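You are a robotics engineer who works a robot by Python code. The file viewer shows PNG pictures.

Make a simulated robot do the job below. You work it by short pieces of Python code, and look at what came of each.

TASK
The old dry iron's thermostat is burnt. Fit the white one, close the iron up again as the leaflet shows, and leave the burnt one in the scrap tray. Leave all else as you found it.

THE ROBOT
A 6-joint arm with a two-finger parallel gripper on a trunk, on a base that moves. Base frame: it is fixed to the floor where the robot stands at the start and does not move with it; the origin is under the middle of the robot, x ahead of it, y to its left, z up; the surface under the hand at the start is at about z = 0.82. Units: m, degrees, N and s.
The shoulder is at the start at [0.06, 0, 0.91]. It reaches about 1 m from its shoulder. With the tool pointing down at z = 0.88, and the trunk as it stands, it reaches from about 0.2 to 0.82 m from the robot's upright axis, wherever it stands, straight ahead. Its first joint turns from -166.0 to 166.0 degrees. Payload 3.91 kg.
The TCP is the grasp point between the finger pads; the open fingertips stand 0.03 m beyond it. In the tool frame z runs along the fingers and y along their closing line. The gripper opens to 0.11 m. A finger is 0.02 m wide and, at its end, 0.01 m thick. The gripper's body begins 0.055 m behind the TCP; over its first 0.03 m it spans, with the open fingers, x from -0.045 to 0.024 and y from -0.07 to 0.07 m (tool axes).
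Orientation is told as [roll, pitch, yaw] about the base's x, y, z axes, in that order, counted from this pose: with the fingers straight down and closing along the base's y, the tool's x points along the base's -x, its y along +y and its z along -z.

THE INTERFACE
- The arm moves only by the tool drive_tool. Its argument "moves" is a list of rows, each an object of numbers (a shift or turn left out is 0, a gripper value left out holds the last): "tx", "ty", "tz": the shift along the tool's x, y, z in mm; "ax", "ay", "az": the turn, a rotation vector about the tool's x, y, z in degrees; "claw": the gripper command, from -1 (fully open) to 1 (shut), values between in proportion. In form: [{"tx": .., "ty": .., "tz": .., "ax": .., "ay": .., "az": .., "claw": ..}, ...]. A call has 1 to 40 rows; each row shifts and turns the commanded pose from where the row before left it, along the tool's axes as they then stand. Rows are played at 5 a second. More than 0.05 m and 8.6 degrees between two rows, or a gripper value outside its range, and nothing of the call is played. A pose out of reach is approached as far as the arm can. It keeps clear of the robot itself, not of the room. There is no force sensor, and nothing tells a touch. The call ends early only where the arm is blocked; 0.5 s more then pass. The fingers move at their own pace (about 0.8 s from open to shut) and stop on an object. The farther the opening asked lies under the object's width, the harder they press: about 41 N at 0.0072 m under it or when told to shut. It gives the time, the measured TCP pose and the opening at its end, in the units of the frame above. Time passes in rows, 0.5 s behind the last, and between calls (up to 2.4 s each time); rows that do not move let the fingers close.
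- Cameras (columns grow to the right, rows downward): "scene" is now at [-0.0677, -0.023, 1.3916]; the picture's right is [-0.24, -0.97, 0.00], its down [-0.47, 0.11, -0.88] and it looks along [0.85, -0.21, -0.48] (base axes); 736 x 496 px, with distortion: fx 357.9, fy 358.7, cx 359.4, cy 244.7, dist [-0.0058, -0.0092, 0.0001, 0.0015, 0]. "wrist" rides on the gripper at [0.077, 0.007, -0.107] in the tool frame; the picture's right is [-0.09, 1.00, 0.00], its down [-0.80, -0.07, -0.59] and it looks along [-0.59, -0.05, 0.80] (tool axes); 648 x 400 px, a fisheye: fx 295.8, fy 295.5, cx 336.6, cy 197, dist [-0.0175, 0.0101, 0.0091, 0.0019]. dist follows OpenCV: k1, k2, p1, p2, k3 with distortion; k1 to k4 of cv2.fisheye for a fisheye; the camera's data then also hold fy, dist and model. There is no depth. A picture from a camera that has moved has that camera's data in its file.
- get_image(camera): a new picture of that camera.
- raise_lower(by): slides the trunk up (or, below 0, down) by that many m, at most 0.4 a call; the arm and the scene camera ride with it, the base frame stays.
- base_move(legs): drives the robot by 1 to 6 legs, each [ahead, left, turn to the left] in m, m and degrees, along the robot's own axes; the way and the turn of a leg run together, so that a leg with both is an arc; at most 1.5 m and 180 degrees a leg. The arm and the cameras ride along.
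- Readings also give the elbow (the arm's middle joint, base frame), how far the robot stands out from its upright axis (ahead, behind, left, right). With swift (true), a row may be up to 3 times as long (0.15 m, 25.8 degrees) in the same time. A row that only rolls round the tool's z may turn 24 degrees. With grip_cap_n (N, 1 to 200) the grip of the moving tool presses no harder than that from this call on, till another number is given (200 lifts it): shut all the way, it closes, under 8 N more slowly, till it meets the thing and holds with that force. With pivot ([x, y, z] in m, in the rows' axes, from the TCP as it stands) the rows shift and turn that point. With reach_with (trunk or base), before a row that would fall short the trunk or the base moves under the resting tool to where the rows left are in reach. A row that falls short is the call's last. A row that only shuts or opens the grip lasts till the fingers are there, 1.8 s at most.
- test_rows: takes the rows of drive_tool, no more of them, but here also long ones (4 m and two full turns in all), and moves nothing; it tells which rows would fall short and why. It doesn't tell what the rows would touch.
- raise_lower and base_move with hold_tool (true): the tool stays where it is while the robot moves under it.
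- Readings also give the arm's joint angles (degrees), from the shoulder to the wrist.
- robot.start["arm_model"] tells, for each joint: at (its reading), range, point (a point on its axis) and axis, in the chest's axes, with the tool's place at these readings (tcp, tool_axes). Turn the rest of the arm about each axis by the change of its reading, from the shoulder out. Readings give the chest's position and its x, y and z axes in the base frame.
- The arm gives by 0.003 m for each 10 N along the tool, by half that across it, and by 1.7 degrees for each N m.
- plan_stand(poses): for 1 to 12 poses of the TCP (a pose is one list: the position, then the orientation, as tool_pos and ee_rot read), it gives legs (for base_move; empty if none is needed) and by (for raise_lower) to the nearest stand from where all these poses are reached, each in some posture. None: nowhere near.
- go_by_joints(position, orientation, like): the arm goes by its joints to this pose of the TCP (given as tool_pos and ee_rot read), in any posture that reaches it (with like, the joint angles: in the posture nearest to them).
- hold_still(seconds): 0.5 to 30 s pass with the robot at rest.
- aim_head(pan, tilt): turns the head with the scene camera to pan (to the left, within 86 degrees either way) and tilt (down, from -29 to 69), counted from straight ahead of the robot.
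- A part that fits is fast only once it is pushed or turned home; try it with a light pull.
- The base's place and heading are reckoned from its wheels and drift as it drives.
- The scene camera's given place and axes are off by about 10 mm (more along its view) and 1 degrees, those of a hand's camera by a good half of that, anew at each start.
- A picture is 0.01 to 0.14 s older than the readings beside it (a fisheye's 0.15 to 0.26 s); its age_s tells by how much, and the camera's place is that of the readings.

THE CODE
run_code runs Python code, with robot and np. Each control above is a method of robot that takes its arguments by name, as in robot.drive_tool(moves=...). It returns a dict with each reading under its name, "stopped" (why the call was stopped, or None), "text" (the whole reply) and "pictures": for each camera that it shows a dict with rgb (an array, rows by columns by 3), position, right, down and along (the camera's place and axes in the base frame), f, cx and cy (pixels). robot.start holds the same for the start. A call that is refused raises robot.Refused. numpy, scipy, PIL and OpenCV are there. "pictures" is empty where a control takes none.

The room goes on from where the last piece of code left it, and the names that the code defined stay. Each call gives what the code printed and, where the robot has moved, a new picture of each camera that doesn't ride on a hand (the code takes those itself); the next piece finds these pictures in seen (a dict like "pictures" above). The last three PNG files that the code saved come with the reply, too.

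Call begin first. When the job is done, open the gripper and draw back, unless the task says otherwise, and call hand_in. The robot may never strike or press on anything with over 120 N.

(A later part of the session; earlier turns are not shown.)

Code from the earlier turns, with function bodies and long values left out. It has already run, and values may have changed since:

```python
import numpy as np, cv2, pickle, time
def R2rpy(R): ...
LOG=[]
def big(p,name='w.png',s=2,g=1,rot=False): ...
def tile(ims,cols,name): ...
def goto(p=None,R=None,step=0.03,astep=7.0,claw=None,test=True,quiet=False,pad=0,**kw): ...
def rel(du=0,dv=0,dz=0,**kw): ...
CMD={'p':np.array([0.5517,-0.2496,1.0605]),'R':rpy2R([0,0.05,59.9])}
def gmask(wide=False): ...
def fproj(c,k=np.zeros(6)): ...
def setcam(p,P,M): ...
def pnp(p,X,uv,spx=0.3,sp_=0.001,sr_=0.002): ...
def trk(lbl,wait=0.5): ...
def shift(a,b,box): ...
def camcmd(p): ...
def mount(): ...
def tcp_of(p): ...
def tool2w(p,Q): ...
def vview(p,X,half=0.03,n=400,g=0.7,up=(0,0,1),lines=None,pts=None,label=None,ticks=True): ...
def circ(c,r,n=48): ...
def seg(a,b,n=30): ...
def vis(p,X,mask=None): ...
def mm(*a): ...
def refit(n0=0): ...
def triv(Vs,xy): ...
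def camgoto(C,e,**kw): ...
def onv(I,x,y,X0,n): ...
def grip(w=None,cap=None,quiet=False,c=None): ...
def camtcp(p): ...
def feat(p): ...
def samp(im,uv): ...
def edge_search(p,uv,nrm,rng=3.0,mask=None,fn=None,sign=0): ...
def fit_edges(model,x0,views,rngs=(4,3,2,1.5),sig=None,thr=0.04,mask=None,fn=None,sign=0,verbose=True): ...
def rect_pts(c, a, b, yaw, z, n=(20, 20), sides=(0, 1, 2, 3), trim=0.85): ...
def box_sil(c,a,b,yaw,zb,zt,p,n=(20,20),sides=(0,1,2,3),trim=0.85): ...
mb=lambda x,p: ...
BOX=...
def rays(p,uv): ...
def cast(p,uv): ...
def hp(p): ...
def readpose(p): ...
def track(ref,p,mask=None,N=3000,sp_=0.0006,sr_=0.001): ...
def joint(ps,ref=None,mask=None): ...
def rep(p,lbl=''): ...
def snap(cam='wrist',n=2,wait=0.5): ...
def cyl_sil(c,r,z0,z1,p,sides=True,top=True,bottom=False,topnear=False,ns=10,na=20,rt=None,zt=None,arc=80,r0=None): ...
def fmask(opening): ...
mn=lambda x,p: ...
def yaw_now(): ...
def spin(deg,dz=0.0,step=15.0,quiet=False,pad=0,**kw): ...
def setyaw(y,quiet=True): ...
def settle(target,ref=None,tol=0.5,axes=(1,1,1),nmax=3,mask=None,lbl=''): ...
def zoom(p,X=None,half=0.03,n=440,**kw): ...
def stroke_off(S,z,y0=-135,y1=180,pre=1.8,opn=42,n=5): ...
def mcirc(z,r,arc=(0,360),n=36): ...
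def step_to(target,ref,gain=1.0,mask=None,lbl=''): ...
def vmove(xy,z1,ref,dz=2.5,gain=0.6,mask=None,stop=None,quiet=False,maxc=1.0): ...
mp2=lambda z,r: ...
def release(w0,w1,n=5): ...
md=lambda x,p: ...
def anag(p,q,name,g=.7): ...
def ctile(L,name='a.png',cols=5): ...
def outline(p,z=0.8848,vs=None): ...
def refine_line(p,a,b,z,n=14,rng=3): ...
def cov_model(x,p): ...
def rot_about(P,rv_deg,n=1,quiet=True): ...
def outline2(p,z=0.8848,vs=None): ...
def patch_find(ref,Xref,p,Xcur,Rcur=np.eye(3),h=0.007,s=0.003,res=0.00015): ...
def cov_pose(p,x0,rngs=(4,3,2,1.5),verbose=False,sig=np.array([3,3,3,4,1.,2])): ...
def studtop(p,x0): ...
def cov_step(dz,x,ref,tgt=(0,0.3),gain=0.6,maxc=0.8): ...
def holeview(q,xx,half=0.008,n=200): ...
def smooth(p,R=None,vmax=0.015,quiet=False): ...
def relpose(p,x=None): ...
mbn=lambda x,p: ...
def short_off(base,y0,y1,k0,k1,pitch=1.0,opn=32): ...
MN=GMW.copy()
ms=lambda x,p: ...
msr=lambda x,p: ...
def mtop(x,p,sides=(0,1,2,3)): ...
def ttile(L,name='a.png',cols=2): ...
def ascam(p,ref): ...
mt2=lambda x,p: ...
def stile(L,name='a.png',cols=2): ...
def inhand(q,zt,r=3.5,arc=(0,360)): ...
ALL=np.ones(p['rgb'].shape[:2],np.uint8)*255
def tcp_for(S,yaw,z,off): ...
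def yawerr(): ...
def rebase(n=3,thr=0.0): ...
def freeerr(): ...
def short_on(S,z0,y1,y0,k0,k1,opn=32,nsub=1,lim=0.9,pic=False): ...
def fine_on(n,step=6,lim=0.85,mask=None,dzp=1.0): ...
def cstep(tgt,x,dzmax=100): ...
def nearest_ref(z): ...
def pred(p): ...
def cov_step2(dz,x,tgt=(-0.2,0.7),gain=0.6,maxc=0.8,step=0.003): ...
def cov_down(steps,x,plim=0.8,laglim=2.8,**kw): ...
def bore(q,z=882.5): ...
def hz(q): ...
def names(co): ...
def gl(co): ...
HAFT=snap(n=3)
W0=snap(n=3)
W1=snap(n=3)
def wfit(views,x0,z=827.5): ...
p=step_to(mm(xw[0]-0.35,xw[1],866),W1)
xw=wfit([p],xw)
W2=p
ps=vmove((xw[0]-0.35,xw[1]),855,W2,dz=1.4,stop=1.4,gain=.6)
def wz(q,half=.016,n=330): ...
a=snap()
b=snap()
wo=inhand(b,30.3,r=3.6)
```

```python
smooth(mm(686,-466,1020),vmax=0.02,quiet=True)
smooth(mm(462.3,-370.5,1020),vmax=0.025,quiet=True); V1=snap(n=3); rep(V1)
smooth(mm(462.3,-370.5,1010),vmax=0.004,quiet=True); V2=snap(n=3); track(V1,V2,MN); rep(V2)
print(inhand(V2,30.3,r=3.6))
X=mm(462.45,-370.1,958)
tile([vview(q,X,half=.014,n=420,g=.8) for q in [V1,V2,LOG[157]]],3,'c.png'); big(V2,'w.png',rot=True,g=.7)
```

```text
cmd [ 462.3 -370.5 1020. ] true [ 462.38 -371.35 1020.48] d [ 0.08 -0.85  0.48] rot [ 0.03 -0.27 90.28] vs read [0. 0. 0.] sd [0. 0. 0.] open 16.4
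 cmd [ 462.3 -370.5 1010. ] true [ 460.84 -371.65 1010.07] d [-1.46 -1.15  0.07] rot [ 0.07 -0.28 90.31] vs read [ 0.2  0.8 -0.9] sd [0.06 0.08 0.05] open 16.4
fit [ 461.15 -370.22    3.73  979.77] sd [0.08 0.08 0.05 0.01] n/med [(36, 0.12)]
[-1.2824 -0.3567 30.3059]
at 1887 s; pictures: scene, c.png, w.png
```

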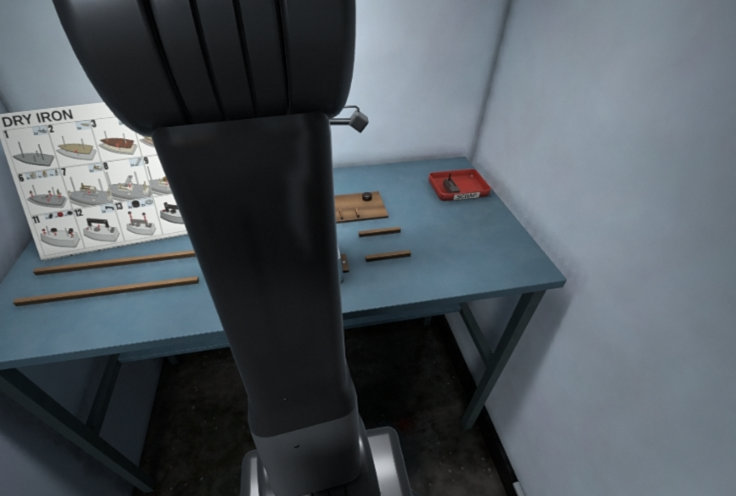

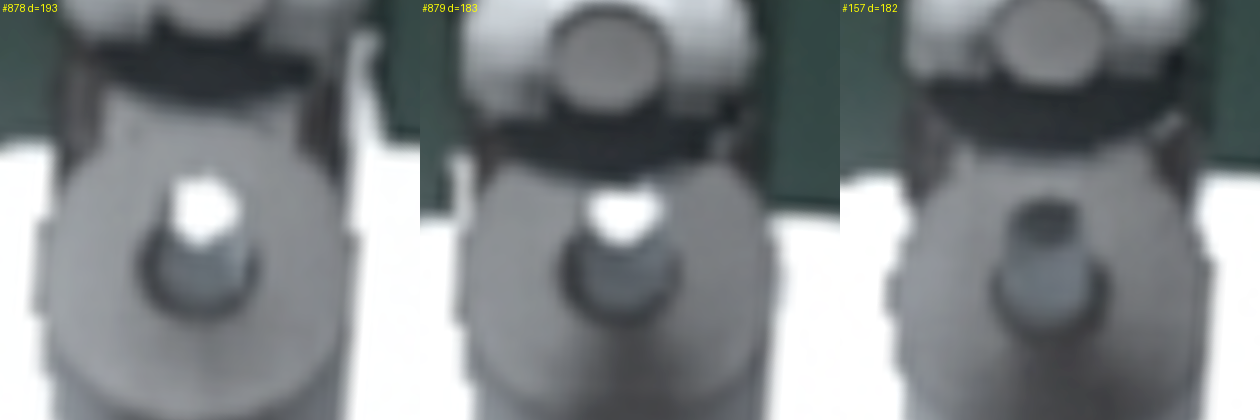

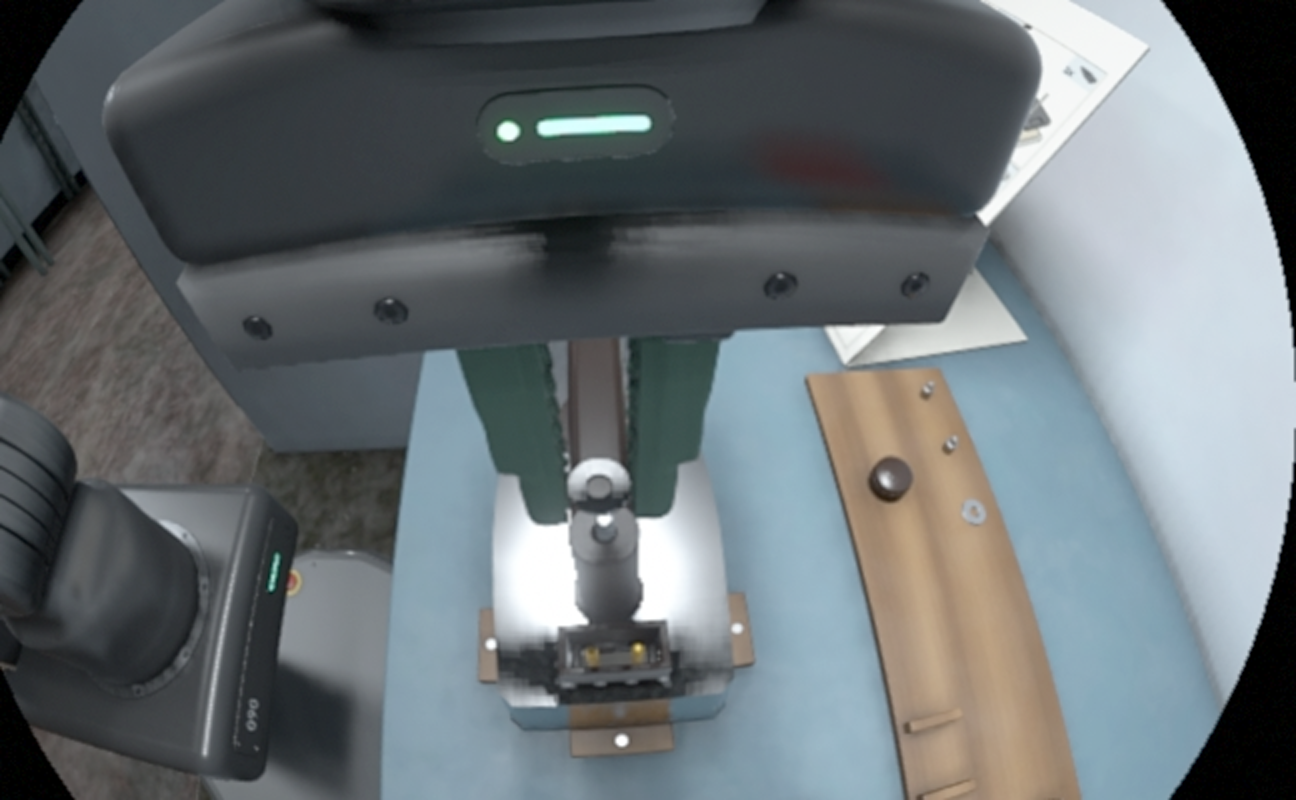

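```python
WT=(461.75,-371.5)
ps=vmove(WT,993,V2,dz=3.5,mask=MN)
ps2=vmove(WT,984,V2,dz=1.2,mask=MN,stop=1.8,gain=.5,maxc=.6)
tile([wz(q) for q in (ps+ps2)[-8:]],4,'c.png')
```

```text
cmd z 1006.6 true [ 461.77 -371.62 1007.06] d [-1.1 -1.2  0.5] lag 0.4 rot [ 0.1 -0.3 90.3] open 16.4
cmd z 1003.2 true [ 463.23 -371.14 1004.65] d [ 0.4 -0.8  1.5] lag 1.4 rot [ 0.1 -0.3 90.3] open 16.4
cmd z 999.8 true [ 461.87 -370.75 1001.27] d [-0.1 -0.2  1.5] lag 1.4 rot [ 0.1 -0.3 90.3] open 16.4
cmd z 996.3 true [ 461.99 -371.78  997.57] d [ 0.1 -0.8  1.2] lag 1.2 rot [ 0.1 -0.3 90.3] open 16.4
cmd z 992.9 true [ 461.79 -370.54  994.06] d [0.1 0.3 1.1] lag 1.1 rot [ 0.1 -0.3 90.3] open 16.4
cmd z 991.8 true [ 461.2  -371.39  992.74] d [-0.5 -0.1  0.9] lag -0.2 rot [ 0.1 -0.3 90.3] open 16.4
cmd z 990.7 true [ 461.87 -371.46  992.36] d [-0.1 -0.1  1.7] lag 0.5 rot [ 0.1 -0.3 90.3] open 16.4
cmd z 989.6 true [ 461.41 -371.2   990.92] d [-0.5  0.2  1.3] lag 0.2 rot [ 0.1 -0.3 90.3] open 16.4
cmd z 988.5 true [ 461.75 -372.26  988.34] d [-0.4 -0.7 -0.1] lag -1.2 rot [ 0.1 -0.3 90.3] open 16.4
cmd z 987.3 true [ 461.64 -371.14  988.14] d [-0.5  0.   0.8] lag -0.3 rot [ 0.1 -0.3 90.3] open 16.4
cmd z 986.2 true [ 462.44 -371.08  987.36] d [0.3 0.3 1.1] lag 0.0 rot [ 0.1 -0.3 90.3] open 16.4
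cmd z 985.1 true [ 461.89 -371.69  985.97] d [ 0.1 -0.1  0.9] lag -0.3 rot [ 0.1 -0.3 90.3] open 16.4
cmd z 984.0 true [ 462.35 -372.08  985.27] d [ 0.6 -0.6  1.3] lag 0.2 rot [ 0.1 -0.4 90.3] open 16.4
cmd z 982.9 true [ 461.9  -371.99  984.61] d [ 0.5 -0.8  1.7] lag 0.6 rot [ 0.1 -0.3 90.3] open 16.4
at 1901 s; pictures: scene, c.png
```

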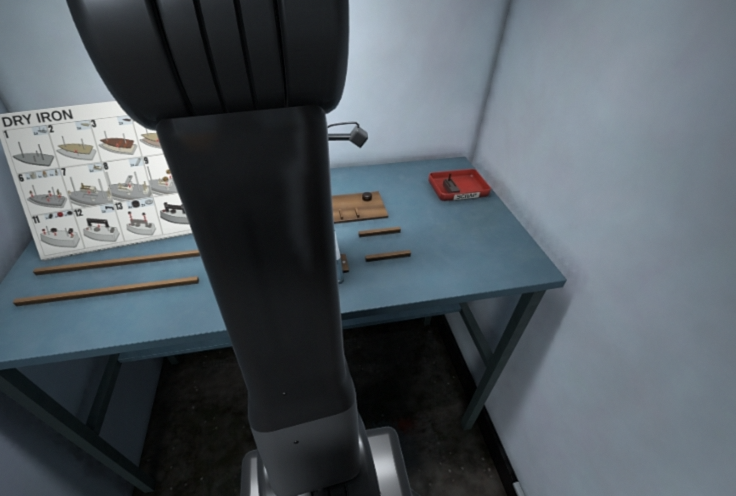

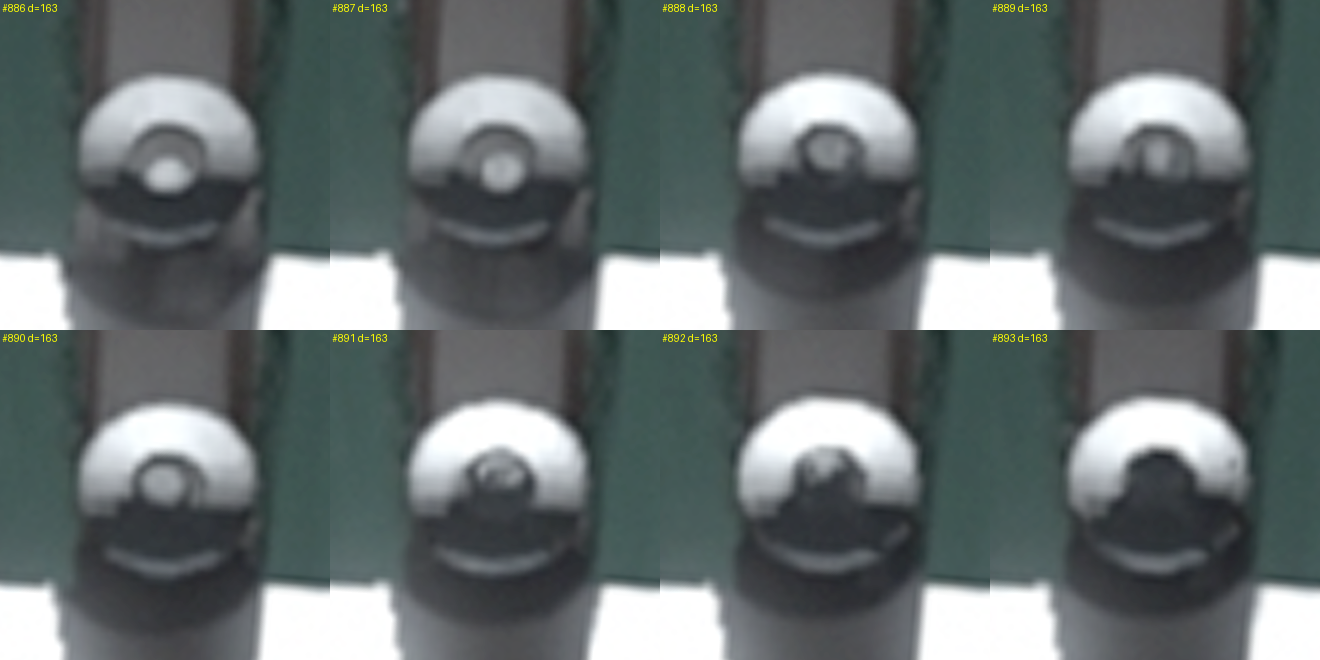

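```python
WT=(461.75,-371.0)
ps2=vmove(WT,976.5,V2,dz=1.3,mask=MN,stop=1.2,gain=.6,maxc=.7)
tile([wz(q) for q in (ps2)[-8:]],4,'c.png')
```

```text
cmd z 981.7 true [ 461.43 -370.96  982.26] d [ 0.1 -0.4  0.5] lag -1.2 rot [ 0.1 -0.3 90.3] open 16.4
cmd z 980.6 true [ 462.05 -371.06  980.78] d [ 0.5 -0.5  0.2] lag -1.5 rot [ 0.1 -0.3 90.3] open 16.4
cmd z 979.4 true [ 461.54 -370.84  980.1 ] d [ 0.2 -0.3  0.7] lag -1.0 rot [ 0.1 -0.3 90.3] open 16.4
cmd z 978.2 true [ 462.59 -371.08  978.17] d [ 1.1 -0.4 -0.1] lag -1.8 rot [ 0.1 -0.3 90.3] open 16.4
cmd z 977.1 true [ 462.   -370.87  977.62] d [ 1.  -0.3  0.5] lag -1.2 rot [ 0.1 -0.3 90.3] open 16.4
cmd z 975.9 true [ 462.26 -370.87  977.56] d [ 1.4 -0.2  1.6] lag -0.1 rot [ 0.1 -0.3 90.3] open 16.4
cmd z 974.8 true [ 461.86 -370.84  977.66] d [ 1.3 -0.1  2.9] lag 1.2 rot [ 0.  -0.2 90.3] open 16.4
at 1908 s; pictures: scene, c.png
```

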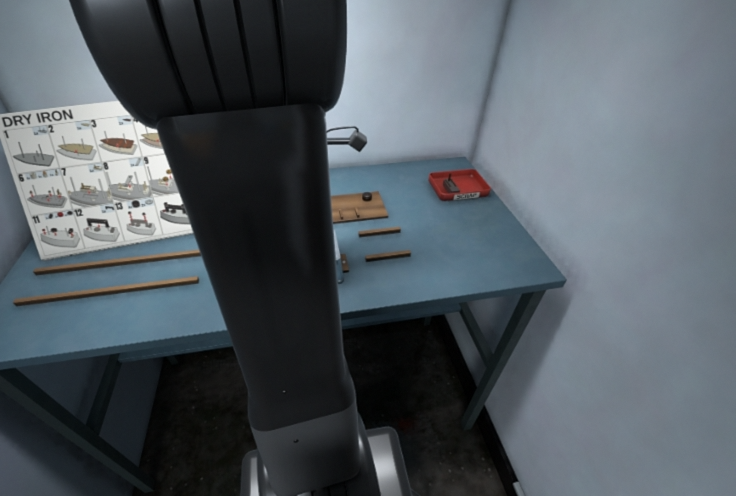

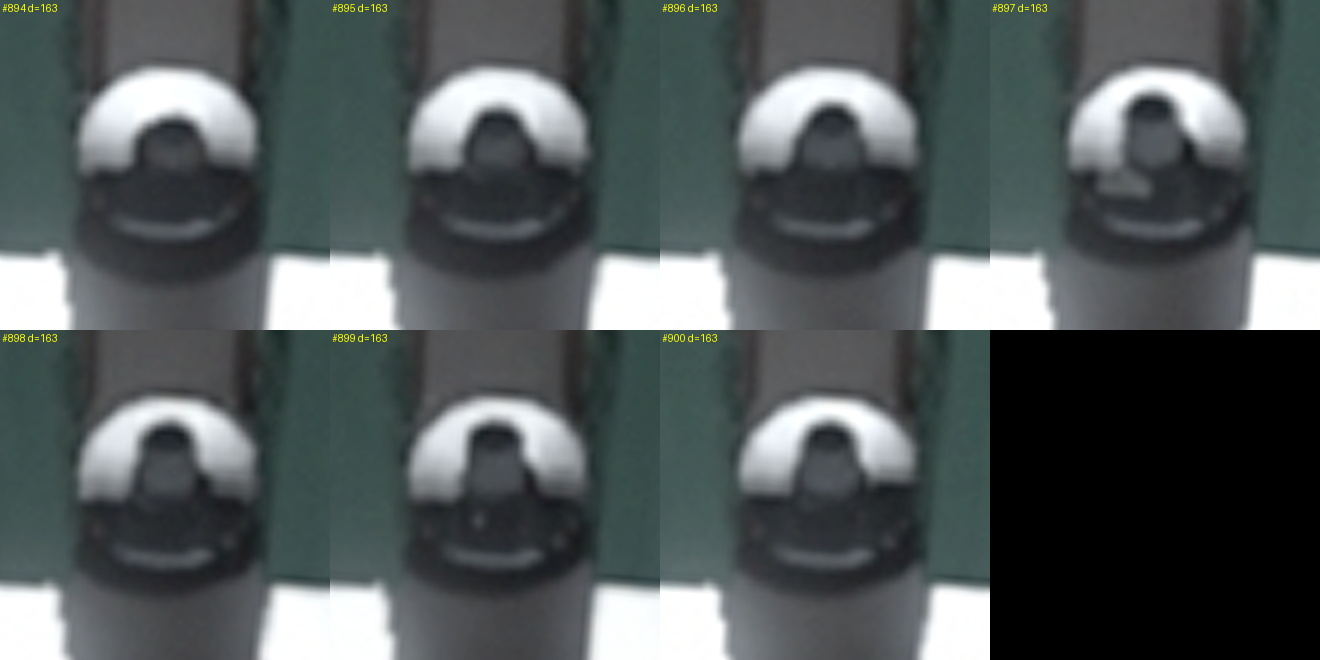

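```python
rel(du=0.8,dz=2.2,quiet=True); release(17,26,3)
smooth(CMD['p']+mm(0,0,25),vmax=0.005,quiet=True); H1=snap(n=3); track(V2,H1); rep(H1)
smooth(CMD['p']+mm(0,0,18),vmax=0.01,quiet=True)
goto(mm(689.5,-330,1020),(0,0,90),quiet=True)
goto(mm(689.5,-330,920),quiet=True); goto(mm(689.5,-330,885),quiet=True); W1=snap(n=3); rep(W1)
xw=wfit([W1],(689.5,-330))
tile([vview(H1,mm(462.05,-370.05,950),half=.018,n=480,g=.8),vview(LOG[137],mm(463.3,-370.5,950),half=.018,n=480,g=.8)],2,'c.png'); big(W1,'w.png',rot=True,g=.7)
```

```text
t 1909.6 cmd [ 461.3 -370.8  977. ] [ 0.  0. 90.] err [ 1.1  0.1 -0.1] [0.2 0.  0.3] open 26.2 q7 -86.1 
 cmd [ 461.3 -370.8 1002. ] true [ 462.53 -370.84 1002.34] d [ 1.21 -0.08  0.38] rot [ 0.14 -0.23 90.3 ] vs read [ 0.1 -0.1 -0.5] sd [0.06 0.07 0.05] open 26.2
 cmd [ 689.5 -330.   885. ] true [ 689.09 -331.39  885.37] d [-0.41 -1.39  0.37] rot [ 0.09 -0.12 90.27] vs read [0. 0. 0.] sd [0. 0. 0.] open 26.2
fit [ 690.28 -331.25    9.03  827.5 ] sd [0.1  0.11 0.07 0.01] n/med [(33, 0.23)]
at 1918 s; pictures: scene, c.png, w.png
```

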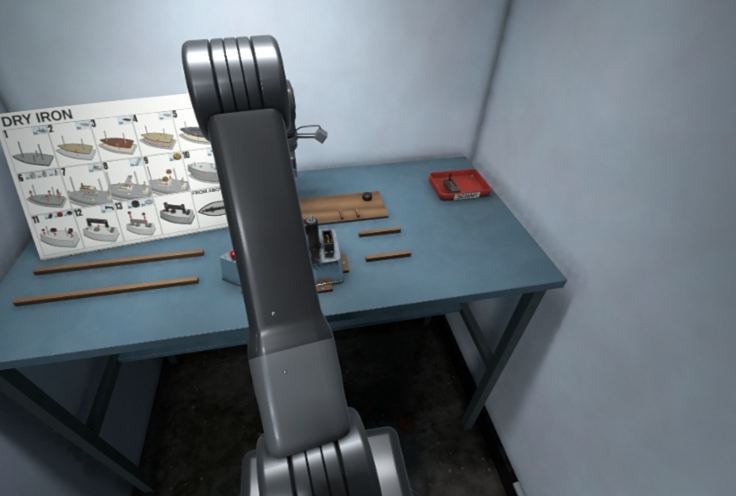

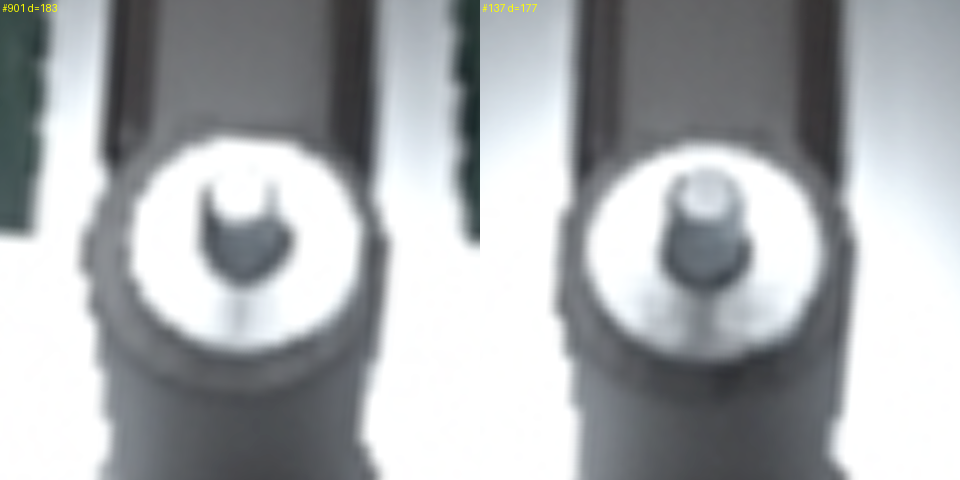

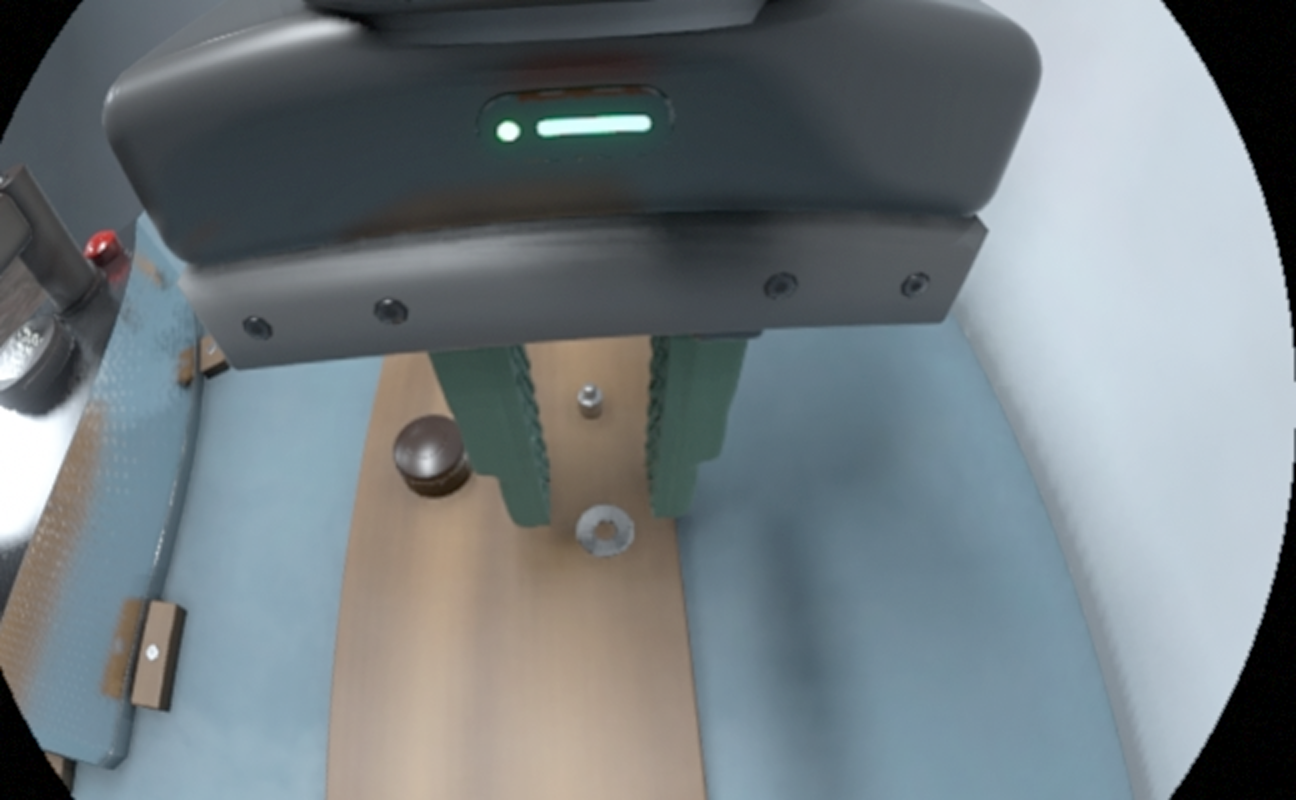

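```python
p=step_to(mm(xw[0]-0.35,xw[1],866),W1); xw=wfit([p],xw); W2=p
ps=vmove((xw[0]-0.35,xw[1]),855,W2,dz=1.4,stop=1.2,gain=.5,maxc=.6)
tile([wz(q) for q in [W2]+ps[-2:]+[LOG[180]]],4,'c.png')
```

```text
cmd [ 690.3 -329.9  865.6] true [ 690.67 -331.03  866.55] d [ 0.33 -1.16  0.92] rot [ 0.12 -0.03 90.28] vs read [0.  0.1 0.4] sd [0.07 0.16 0.06] open 26.2
fit [ 690.17 -330.67    8.52  827.5 ] sd [0.13 0.09 0.07 0.01] n/med [(30, 0.24)]
cmd z 864.3 true [ 690.58 -330.36  864.38] d [ 0.7 -0.7  0. ] lag -0.9 rot [ 0.1 -0.  90.3] open 26.2
cmd z 863.1 true [ 690.48 -330.07  863.57] d [ 0.9 -0.2  0.5] lag -0.4 rot [ 0.1 -0.1 90.3] open 26.2
cmd z 861.8 true [ 690.18 -330.69  862.76] d [ 1.  -0.6  1. ] lag 0.1 rot [ 0.1 -0.1 90.3] open 26.2
cmd z 860.5 true [ 689.01 -329.9   861.9 ] d [-0.   0.2  1.4] lag 0.5 rot [ 0.1 -0.  90.3] open 26.2
cmd z 859.2 true [ 689.8  -330.95  860.17] d [ 0.4 -0.4  1. ] lag 0.0 rot [ 0.1 -0.1 90.2] open 26.2
cmd z 857.9 true [ 690.5  -331.75  859.37] d [ 1.1 -1.4  1.4] lag 0.5 rot [ 0.1 -0.1 90.3] open 26.2
cmd z 856.6 true [ 689.68 -331.55  858.24] d [ 0.6 -1.7  1.6] lag 0.7 rot [-0.  -0.  90.2] open 26.3
cmd z 855.4 true [ 689.79 -331.54  858.25] d [ 0.6 -2.2  2.9] lag 2.0 rot [ 0.  -0.  90.2] open 26.2
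lag: stop
at 1928 s; pictures: scene, c.png
```

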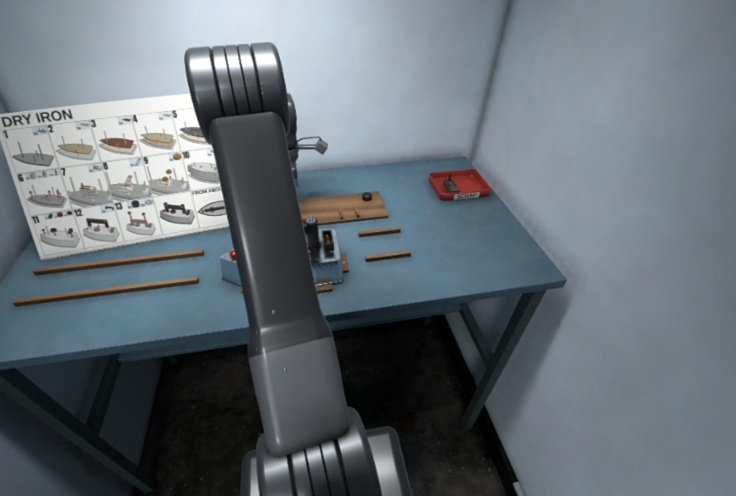

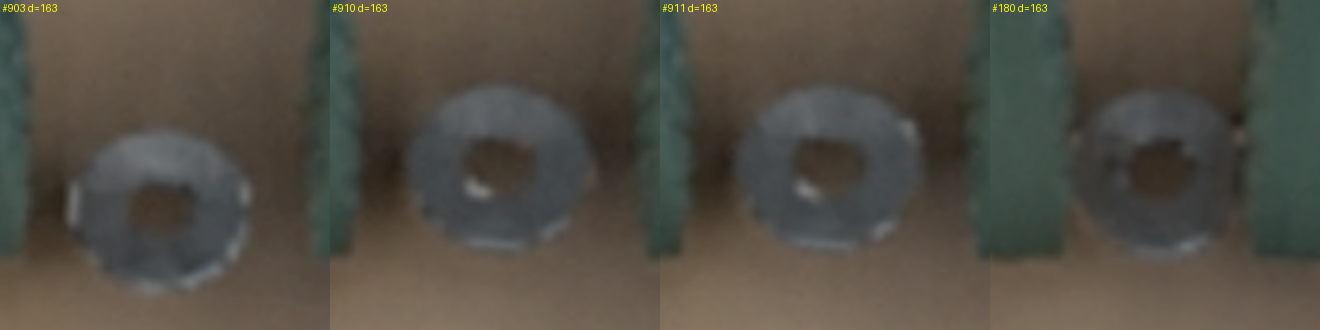

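```python
rel(dv=-0.8,dz=1.7,quiet=True)
grip(21,quiet=True); grip(14.5); a=snap(); track(W2,a,MN); rep(a)
rel(dz=12,step=0.003,quiet=True); b=snap(); track(W2,b,MN); rep(b); WH=b
wo=inhand(b,30.3,r=3.6); print(wo)
tile([wz(q) for q in [a,b]],3,'c.png')
```

```text
t 1929.9 cmd [ 689.2 -330.2  857.1] [-0.  0. 90.] err [ 0.2 -0.3  0.5] [-0.1  0.2  0.2] open 16.3 q7 -83.6 
 cmd [ 689.2 -330.2  857.1] true [ 689.39 -330.01  858.27] d [0.23 0.18 1.21] rot [ 0.22  0.1  90.16] vs read [0.  0.6 0.6] sd [0.05 0.14 0.05] open 16.3
 cmd [ 689.2 -330.2  869.1] true [ 689.11 -331.3   869.32] d [-0.05 -1.11  0.26] rot [ 0.25  0.1  90.19] vs read [-0.3 -0.1  0.4] sd [0.05 0.14 0.04] open 16.3
fit [ 688.61 -332.52    3.55  839.02] sd [0.15 0.17 0.14 0.01] n/med [(19, 0.12)]
[ 1.1697  0.3801 30.3037]
at 1932 s; pictures: scene, c.png
```

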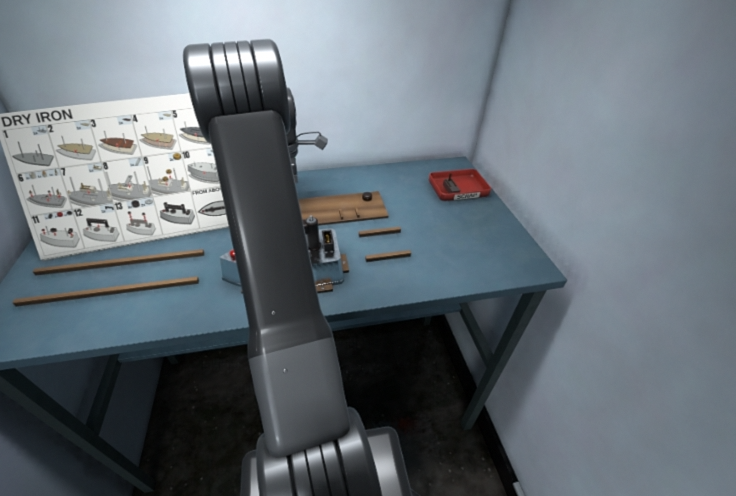

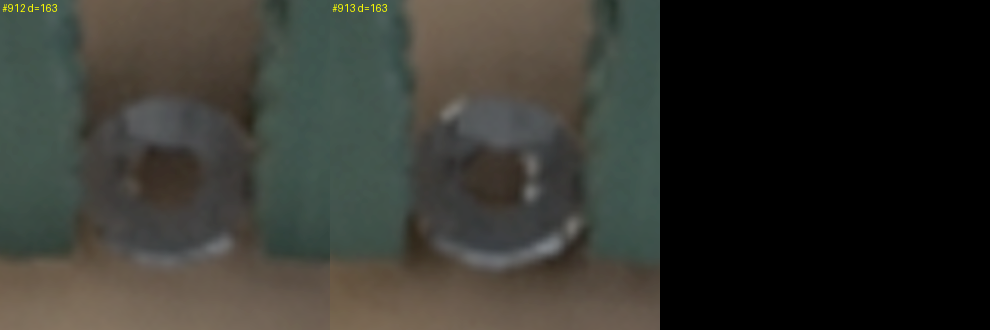

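```python
smooth(mm(689,-330,1020),vmax=0.02,quiet=True)
smooth(mm(463.6,-243.5,1020),vmax=0.025,quiet=True); V1=snap(n=3); rep(V1)
smooth(mm(463.6,-243.5,1011),vmax=0.004,quiet=True); V2=snap(n=3); track(V1,V2,MN); rep(V2)
print(inhand(V1,30.3,r=3.6),inhand(V2,30.3,r=3.6),inhand(V2,30.3,r=9))
X=mm(464.0,-244.5,958)
tile([vview(q,X,half=.014,n=420,g=.8) for q in [V1,V2]]+[wz(V2,n=420)],3,'c.png'); big(V2,'w.png',rot=True,g=.7)
```

```text
cmd [ 463.6 -243.5 1020. ] true [ 464.7  -245.6  1019.73] d [ 1.1  -2.1  -0.27] rot [ 0.22  0.07 90.23] vs read [0. 0. 0.] sd [0. 0. 0.] open 16.3
 cmd [ 463.6 -243.5 1011. ] true [ 464.14 -245.03 1012.79] d [ 0.54 -1.53  1.79] rot [ 0.24  0.07 90.22] vs read [ 0.8 -0.4  0.5] sd [0.06 0.08 0.04] open 16.3
fit [ 464.92 -247.04    3.5   989.43] sd [0.07 0.07 0.05 0.01] n/med [(36, 0.1)]
fit [ 464.28 -246.58    3.43  982.49] sd [0.07 0.08 0.05 0.01] n/med [(36, 0.12)]
fit [ 464.22 -246.11    8.55  982.49] sd [0.08 0.09 0.06 0.01] n/med [(34, 0.14)]
[ 1.4114 -0.3341 30.3004] [ 1.5166 -0.2555 30.3007] [ 1.0402 -0.1942 30.3005]
at 1940 s; pictures: scene, c.png, w.png
```

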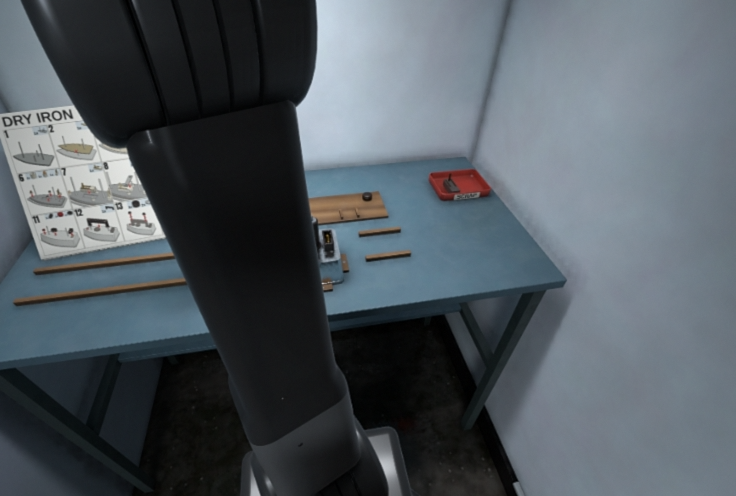

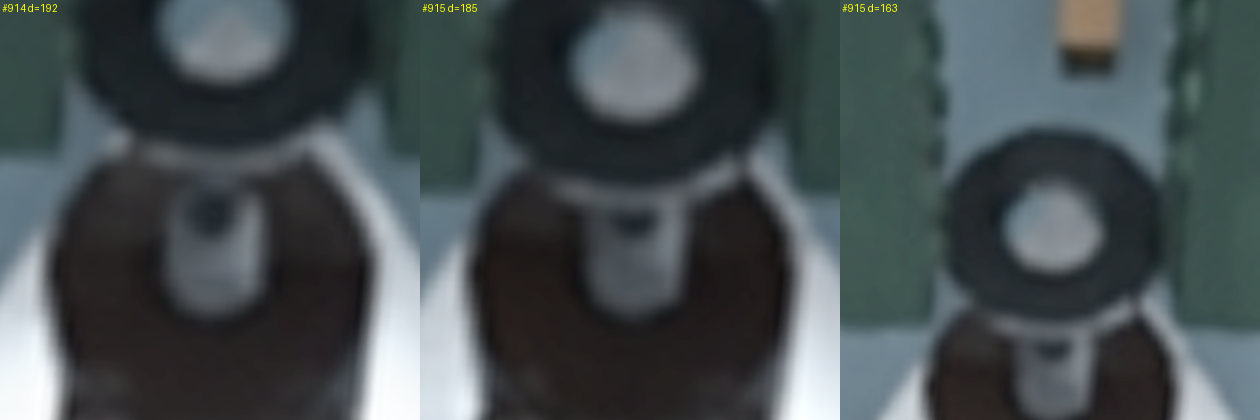

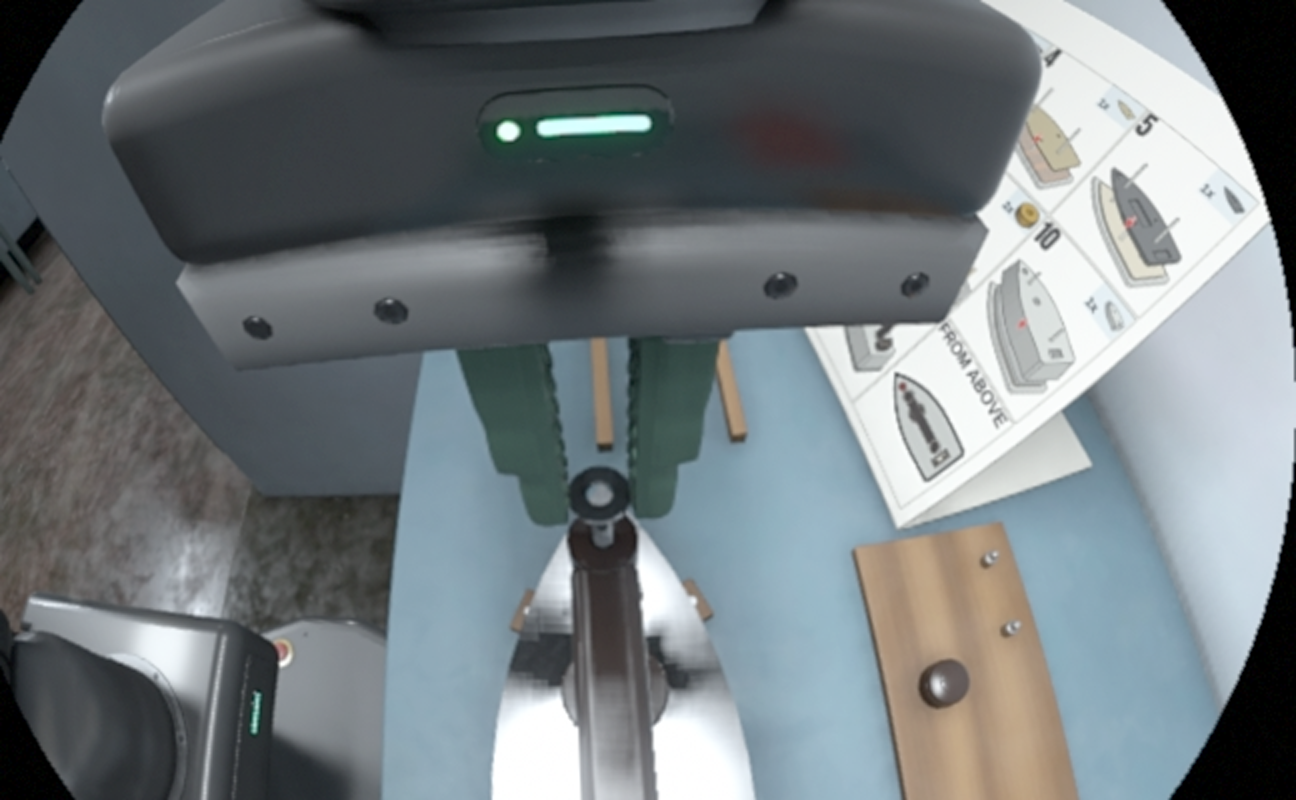

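```python
WT=(464.1,-243.3)
ps=vmove(WT,993,V2,dz=3.5,mask=MN)
ps2=vmove(WT,984,V2,dz=1.2,mask=MN,stop=1.8,gain=.5,maxc=.6)
tile([wz(q) for q in (ps+ps2)[-8:]],4,'c.png')
```

```text
cmd z 1007.7 true [ 463.84 -243.58 1010.34] d [ 0.3 -1.1  2.6] lag 0.8 rot [ 0.2  0.1 90.2] open 16.3
cmd z 1004.4 true [ 464.52 -243.26 1006.95] d [ 0.8 -0.9  2.5] lag 0.8 rot [ 0.3  0.1 90.2] open 16.3
cmd z 1001.1 true [ 464.53 -244.06 1003.6 ] d [ 1.1 -1.7  2.5] lag 0.7 rot [ 0.2  0.1 90.2] open 16.3
cmd z 997.8 true [ 463.44 -242.39 1000.2 ] d [ 0.2 -0.5  2.4] lag 0.6 rot [ 0.2  0.1 90.2] open 16.3
cmd z 994.5 true [ 464.2  -243.7   996.21] d [ 0.6 -1.3  1.7] lag -0.1 rot [ 0.3  0.1 90.2] open 16.3
cmd z 991.2 true [ 463.63 -244.24  993.86] d [ 0.1 -2.   2.7] lag 0.9 rot [ 0.3  0.1 90.2] open 16.3
cmd z 990.1 true [ 463.26 -243.67  992.41] d [-0.5 -1.9  2.3] lag -0.3 rot [ 0.2  0.  90.2] open 16.3
cmd z 989.0 true [ 463.87 -243.37  991.  ] d [-0.3 -1.8  2. ] lag -0.7 rot [ 0.3  0.1 90.2] open 16.3
cmd z 987.9 true [ 464.95 -243.63  989.59] d [ 0.6 -2.1  1.7] lag -1.0 rot [ 0.3  0.1 90.2] open 16.3
cmd z 986.8 true [ 464.52 -243.07  989.14] d [ 0.6 -1.7  2.3] lag -0.3 rot [ 0.3  0.1 90.2] open 16.3
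cmd z 985.7 true [ 463.91 -243.66  987.68] d [ 0.2 -2.2  1.9] lag -0.7 rot [ 0.3  0.  90.2] open 16.3
cmd z 984.6 true [ 464.49 -243.35  986.2 ] d [ 0.7 -2.1  1.6] lag -1.1 rot [ 0.3  0.  90.2] open 16.3
cmd z 983.5 true [ 464.85 -243.08  985.82] d [ 1.3 -1.8  2.3] lag -0.4 rot [ 0.3  0.1 90.2] open 16.3
cmd z 982.4 true [ 463.9  -243.    984.06] d [ 0.7 -1.6  1.6] lag -1.0 rot [ 0.3  0.1 90.2] open 16.3
cmd z 981.3 true [ 464.49 -242.64  983.54] d [ 1.2 -1.1  2.2] lag -0.5 rot [ 0.3  0.1 90.2] open 16.3
at 1955 s; pictures: scene, c.png
```

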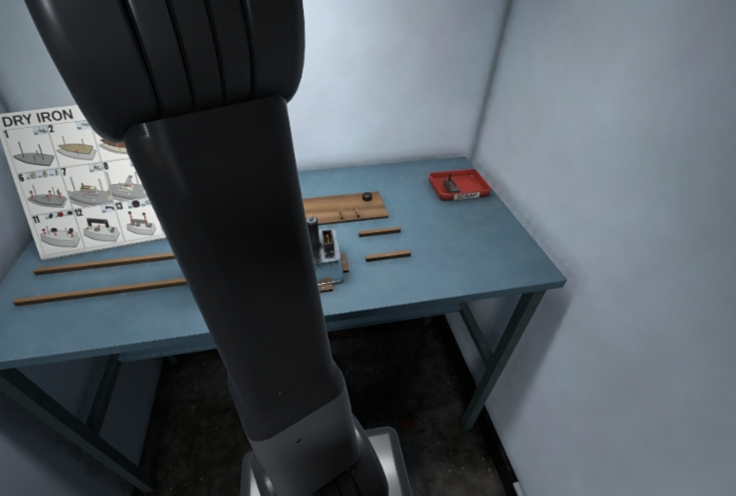

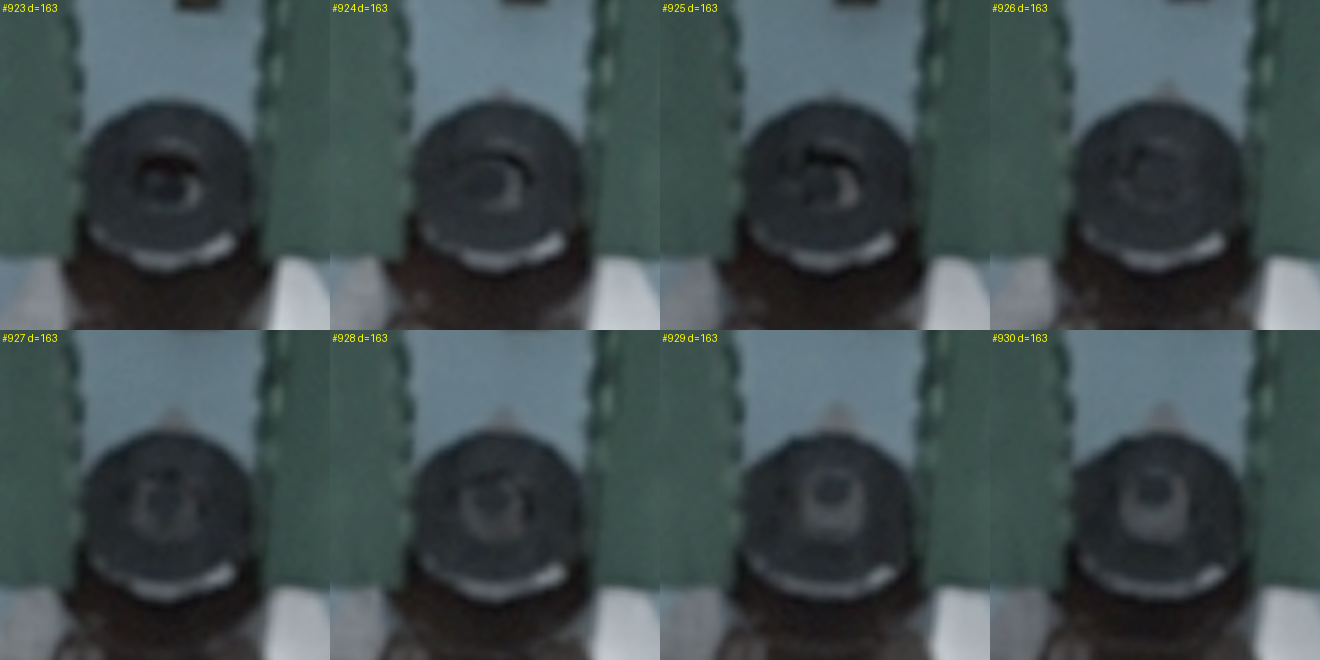

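```python
WT=(464.0,-243.4)
ps2=vmove(WT,976.5,V2,dz=1.3,mask=MN,stop=1.0,gain=.6,maxc=.7)
lag=(tcp_of(LOG[-1])[0][2]-CMD['p'][2])*1000
rel(dz=max(0,lag-1.6),quiet=True); release(17,26,3)
smooth(CMD['p']+mm(0,0,25),vmax=0.005,quiet=True); H2=snap(n=3); track(V2,H2); rep(H2)
tile([wz(q,n=400) for q in ps2[-2:]]+[vview(H2,mm(464.2,-244.7,950),half=.018,n=400,g=.6)],3,'c.png')
for nm in ['K1c','K2c','HN1','HN2']:
    q=globals()[nm]; print(nm,q['id'],np.round(tcp_of(q)[0]*1000,2),np.round(R2rpy(tcp_of(q)[1]),2),q['open'])
for q in LOG[70:131]:
    T,R=tcp_of(q)
    if q.get('cam')=='wrist': print(q['id'],np.round(T*1000,1),np.round(R2rpy(R),1),round(q['open']*1000,1))
```

```text
cmd z 980.2 true [ 463.58 -243.59  981.61] d [ 0.6 -1.6  1.4] lag -0.8 rot [ 0.2  0.  90.2] open 16.3
cmd z 979.0 true [ 463.55 -243.12  981.22] d [ 0.3 -1.3  2.2] lag 0.0 rot [ 0.2  0.1 90.2] open 16.3
cmd z 977.8 true [ 463.89 -243.77  979.63] d [ 0.3 -1.7  1.8] lag -0.4 rot [ 0.3  0.  90.3] open 16.3
cmd z 976.7 true [ 464.13 -242.86  978.6 ] d [ 0.5 -1.1  1.9] lag -0.2 rot [ 0.2  0.  90.2] open 16.3
cmd z 975.5 true [ 464.62 -242.68  978.64] d [ 1.1 -0.6  3.2] lag 1.0 rot [ 0.2  0.  90.3] open 16.3
cmd z 974.3 true [ 463.42 -242.97  978.49] d [ 0.3 -0.4  4.2] lag 2.0 rot [ 0.  -0.  90.2] open 16.3
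lag: stop
t 1962.5 cmd [ 463.2 -242.6  976.9] [-0.  0. 90.] err [ 0.8 -0.1  1.3] [-0.1  0.2  0.1] open 26.3 q7 -68.4 
 cmd [ 463.2 -242.6 1001.9] true [ 463.47 -243.07 1003.24] d [ 0.31 -0.51  1.35] rot [ 0.21  0.02 90.25] vs read [ 1.3 -0.6 -0.3] sd [0.06 0.08 0.04] open 26.3
K1c 107 [ 634.95 -302.79  882.88] [-0.12 -0.09  0.25] 0.0402
K2c 136 [ 681.31 -527.51  885.2 ] [-0.   -0.06  0.38] 0.0397
HN1 99 [ 463.3  -245.2   988.49] [  0.02  -0.09 179.97] 0.0244
HN2 132 [ 461.62 -370.92  987.64] [  0.05  -0.11 165.34] 0.0248
70 [ 643.9 -304.7  858.4] [-0.   0.1  0.1] 0.0
71 [ 644.4 -304.1  862.6] [-0.1  0.2  0.1] 0.0
72 [ 644.1 -304.9  858.1] [-0.1  0.2  0.1] 0.0
73 [ 644.4 -304.9  857.9] [-0.1  0.2  0.1] 0.0
74 [ 644.3 -304.8  857.8] [-0.1  0.   0.1] 0.0
75 [ 463.4 -246.2 1007.6] [  0.2  -0.3 -89.8] 69.9
76 [ 462.8 -244.2 1006.4] [-0.2  0.1  0.1] 69.9
77 [ 462.9 -246.3 1007.1] [-0. -0. 90.] 69.9
78 [ 463.2 -244.1  983.7] [   0.3   -0.1 -134.9] 41.8
79 [ 464.3 -244.4  982.9] [   0.3   -0.1 -134.9] 41.8
80 [ 464.2 -243.8  982.7] [   0.3   -0.1 -134.9] 24.3
81 [ 464.4 -243.   982.8] [  0.3  -0.1 -74.8] 24.3
82 [ 463.9 -243.6  983.8] [   0.2    0.  -179.7] 24.3
83 [ 463.9 -243.7  981.9] [   0.2   -0.  -179.7] 42.4
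84 [ 464.4 -244.3  982.2] [  -0.    -0.1 -135. ] 24.5
85 [ 464.4 -244.4  982.2] [  -0.    -0.1 -135. ] 24.5
86 [ 463.9 -244.6  983.5] [  -0.     0.  -179.7] 24.5
87 [ 463.9 -244.6  983.5] [  -0.1    0.1 -179.9] 24.5
88 [ 465.6 -244.2  984.4] [   0.2    0.2 -134.7] 24.6
89 [ 465.6 -244.2  984.4] [   0.2    0.2 -134.7] 24.6
90 [ 464.5 -244.2  985.6] [   0.1    0.2 -179.8] 24.6
91 [ 464.5 -244.3  985.6] [   0.1    0.2 -179.8] 24.6
92 [ 465.5 -244.9  984.3] [  -0.2   -0.1 -134.6] 24.8
93 [ 465.6 -245.   984.3] [  -0.3   -0.1 -134.6] 24.8
94 [ 464.8 -245.1  985.6] [  -0.1    0.1 -179.9] 24.8
95 [ 464.7 -245.2  985.6] [  -0.1    0.1 -180. ] 24.8
96 [ 464.6 -244.8  986. ] [   0.    -0.2 -134.6] 24.4
97 [ 464.8 -244.9  986.1] [  -0.1   -0.3 -134.7] 24.4
98 [ 463.4 -245.5  988. ] [  -0.   -0. -180.] 24.4
99 [ 463.3 -245.2  988.5] [  0.   -0.1 180. ] 24.4
100 [ 464.3 -244.8  994.8] [ -0.1  -0.  180. ] 24.4
101 [ 463.3 -244.4 1010.6] [ -0.   -0.1 180. ] 24.4
102 [ 464.6 -245.8 1010.9] [ 0.  -0.  90.2] 24.4
103 [ 464.5 -244.3 1010.4] [-0.2  0.2  0.3] 24.4
104 [ 464.2 -244.9 1010.6] [ -0.2  -0.1 -89.6] 24.4
105 [ 634.3 -303.5  861.1] [-0.  -0.1  0.3] 24.4
106 [ 634.3 -302.9  858.4] [-0.1 -0.1  0.2] 40.2
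107 [ 634.9 -302.8  882.9] [-0.1 -0.1  0.2] 40.2
108 [ 462.6 -243.9  999.2] [ -0.1  -0.1 -89.7] 70.0
109 [ 463.2 -243.4  998.7] [-0.  -0.   0.3] 70.0
110 [ 462.5 -245.6  998.7] [ 0.1  0.1 90.1] 70.0
111 [ 461.6 -243.5  997.9] [   0.1   -0.1 -179.6] 70.0
112 [ 461.9 -370.9 1005.8] [ 0.1  0.1 90.1] 70.0
113 [ 462.5 -370.5 1004.9] [0.  0.2 0.2] 70.0
114 [ 462.3 -370.2 1005.1] [ -0.2  -0.2 -89.9] 70.0
115 [ 462.8 -371.2  983.7] [  -0.    -0.3 -149.7] 42.4
116 [ 462.8 -369.9  982.4] [   0.    -0.3 -149.7] 42.4
117 [ 461.8 -371.4  983.5] [   0.4   -0.  -149.7] 24.7
118 [ 461.8 -371.5  983.5] [   0.4   -0.1 -149.8] 24.5
119 [ 460.  -369.8  984.9] [ -0.1  -0.4 165.4] 24.4
120 [ 460.  -369.9  984.9] [ -0.   -0.4 165.4] 24.4
121 [ 463.  -370.4  983. ] [   0.     0.1 -149.7] 24.7
122 [ 462.9 -370.4  983. ] [   0.1    0.1 -149.8] 24.7
123 [ 463.3 -370.6  984.4] [  0.1  -0.  165.3] 24.7
124 [ 463.3 -370.6  984.4] [  0.1  -0.  165.3] 24.7
125 [ 462.8 -371.3  982.5] [   0.1   -0.  -149.7] 24.4
126 [ 462.8 -371.4  982.5] [   0.    -0.  -149.7] 24.4
127 [ 462.  -370.7  984.1] [ -0.    0.1 165.4] 24.4
128 [ 462.1 -370.7  984.2] [  0.    0.  165.4] 24.4
129 [ 462.2 -371.7  986.4] [  -0.2   -0.1 -149.9] 24.8
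130 [ 462.2 -371.7  986.4] [  -0.2   -0.1 -149.9] 24.8
at 1965 s; pictures: scene, c.png
```

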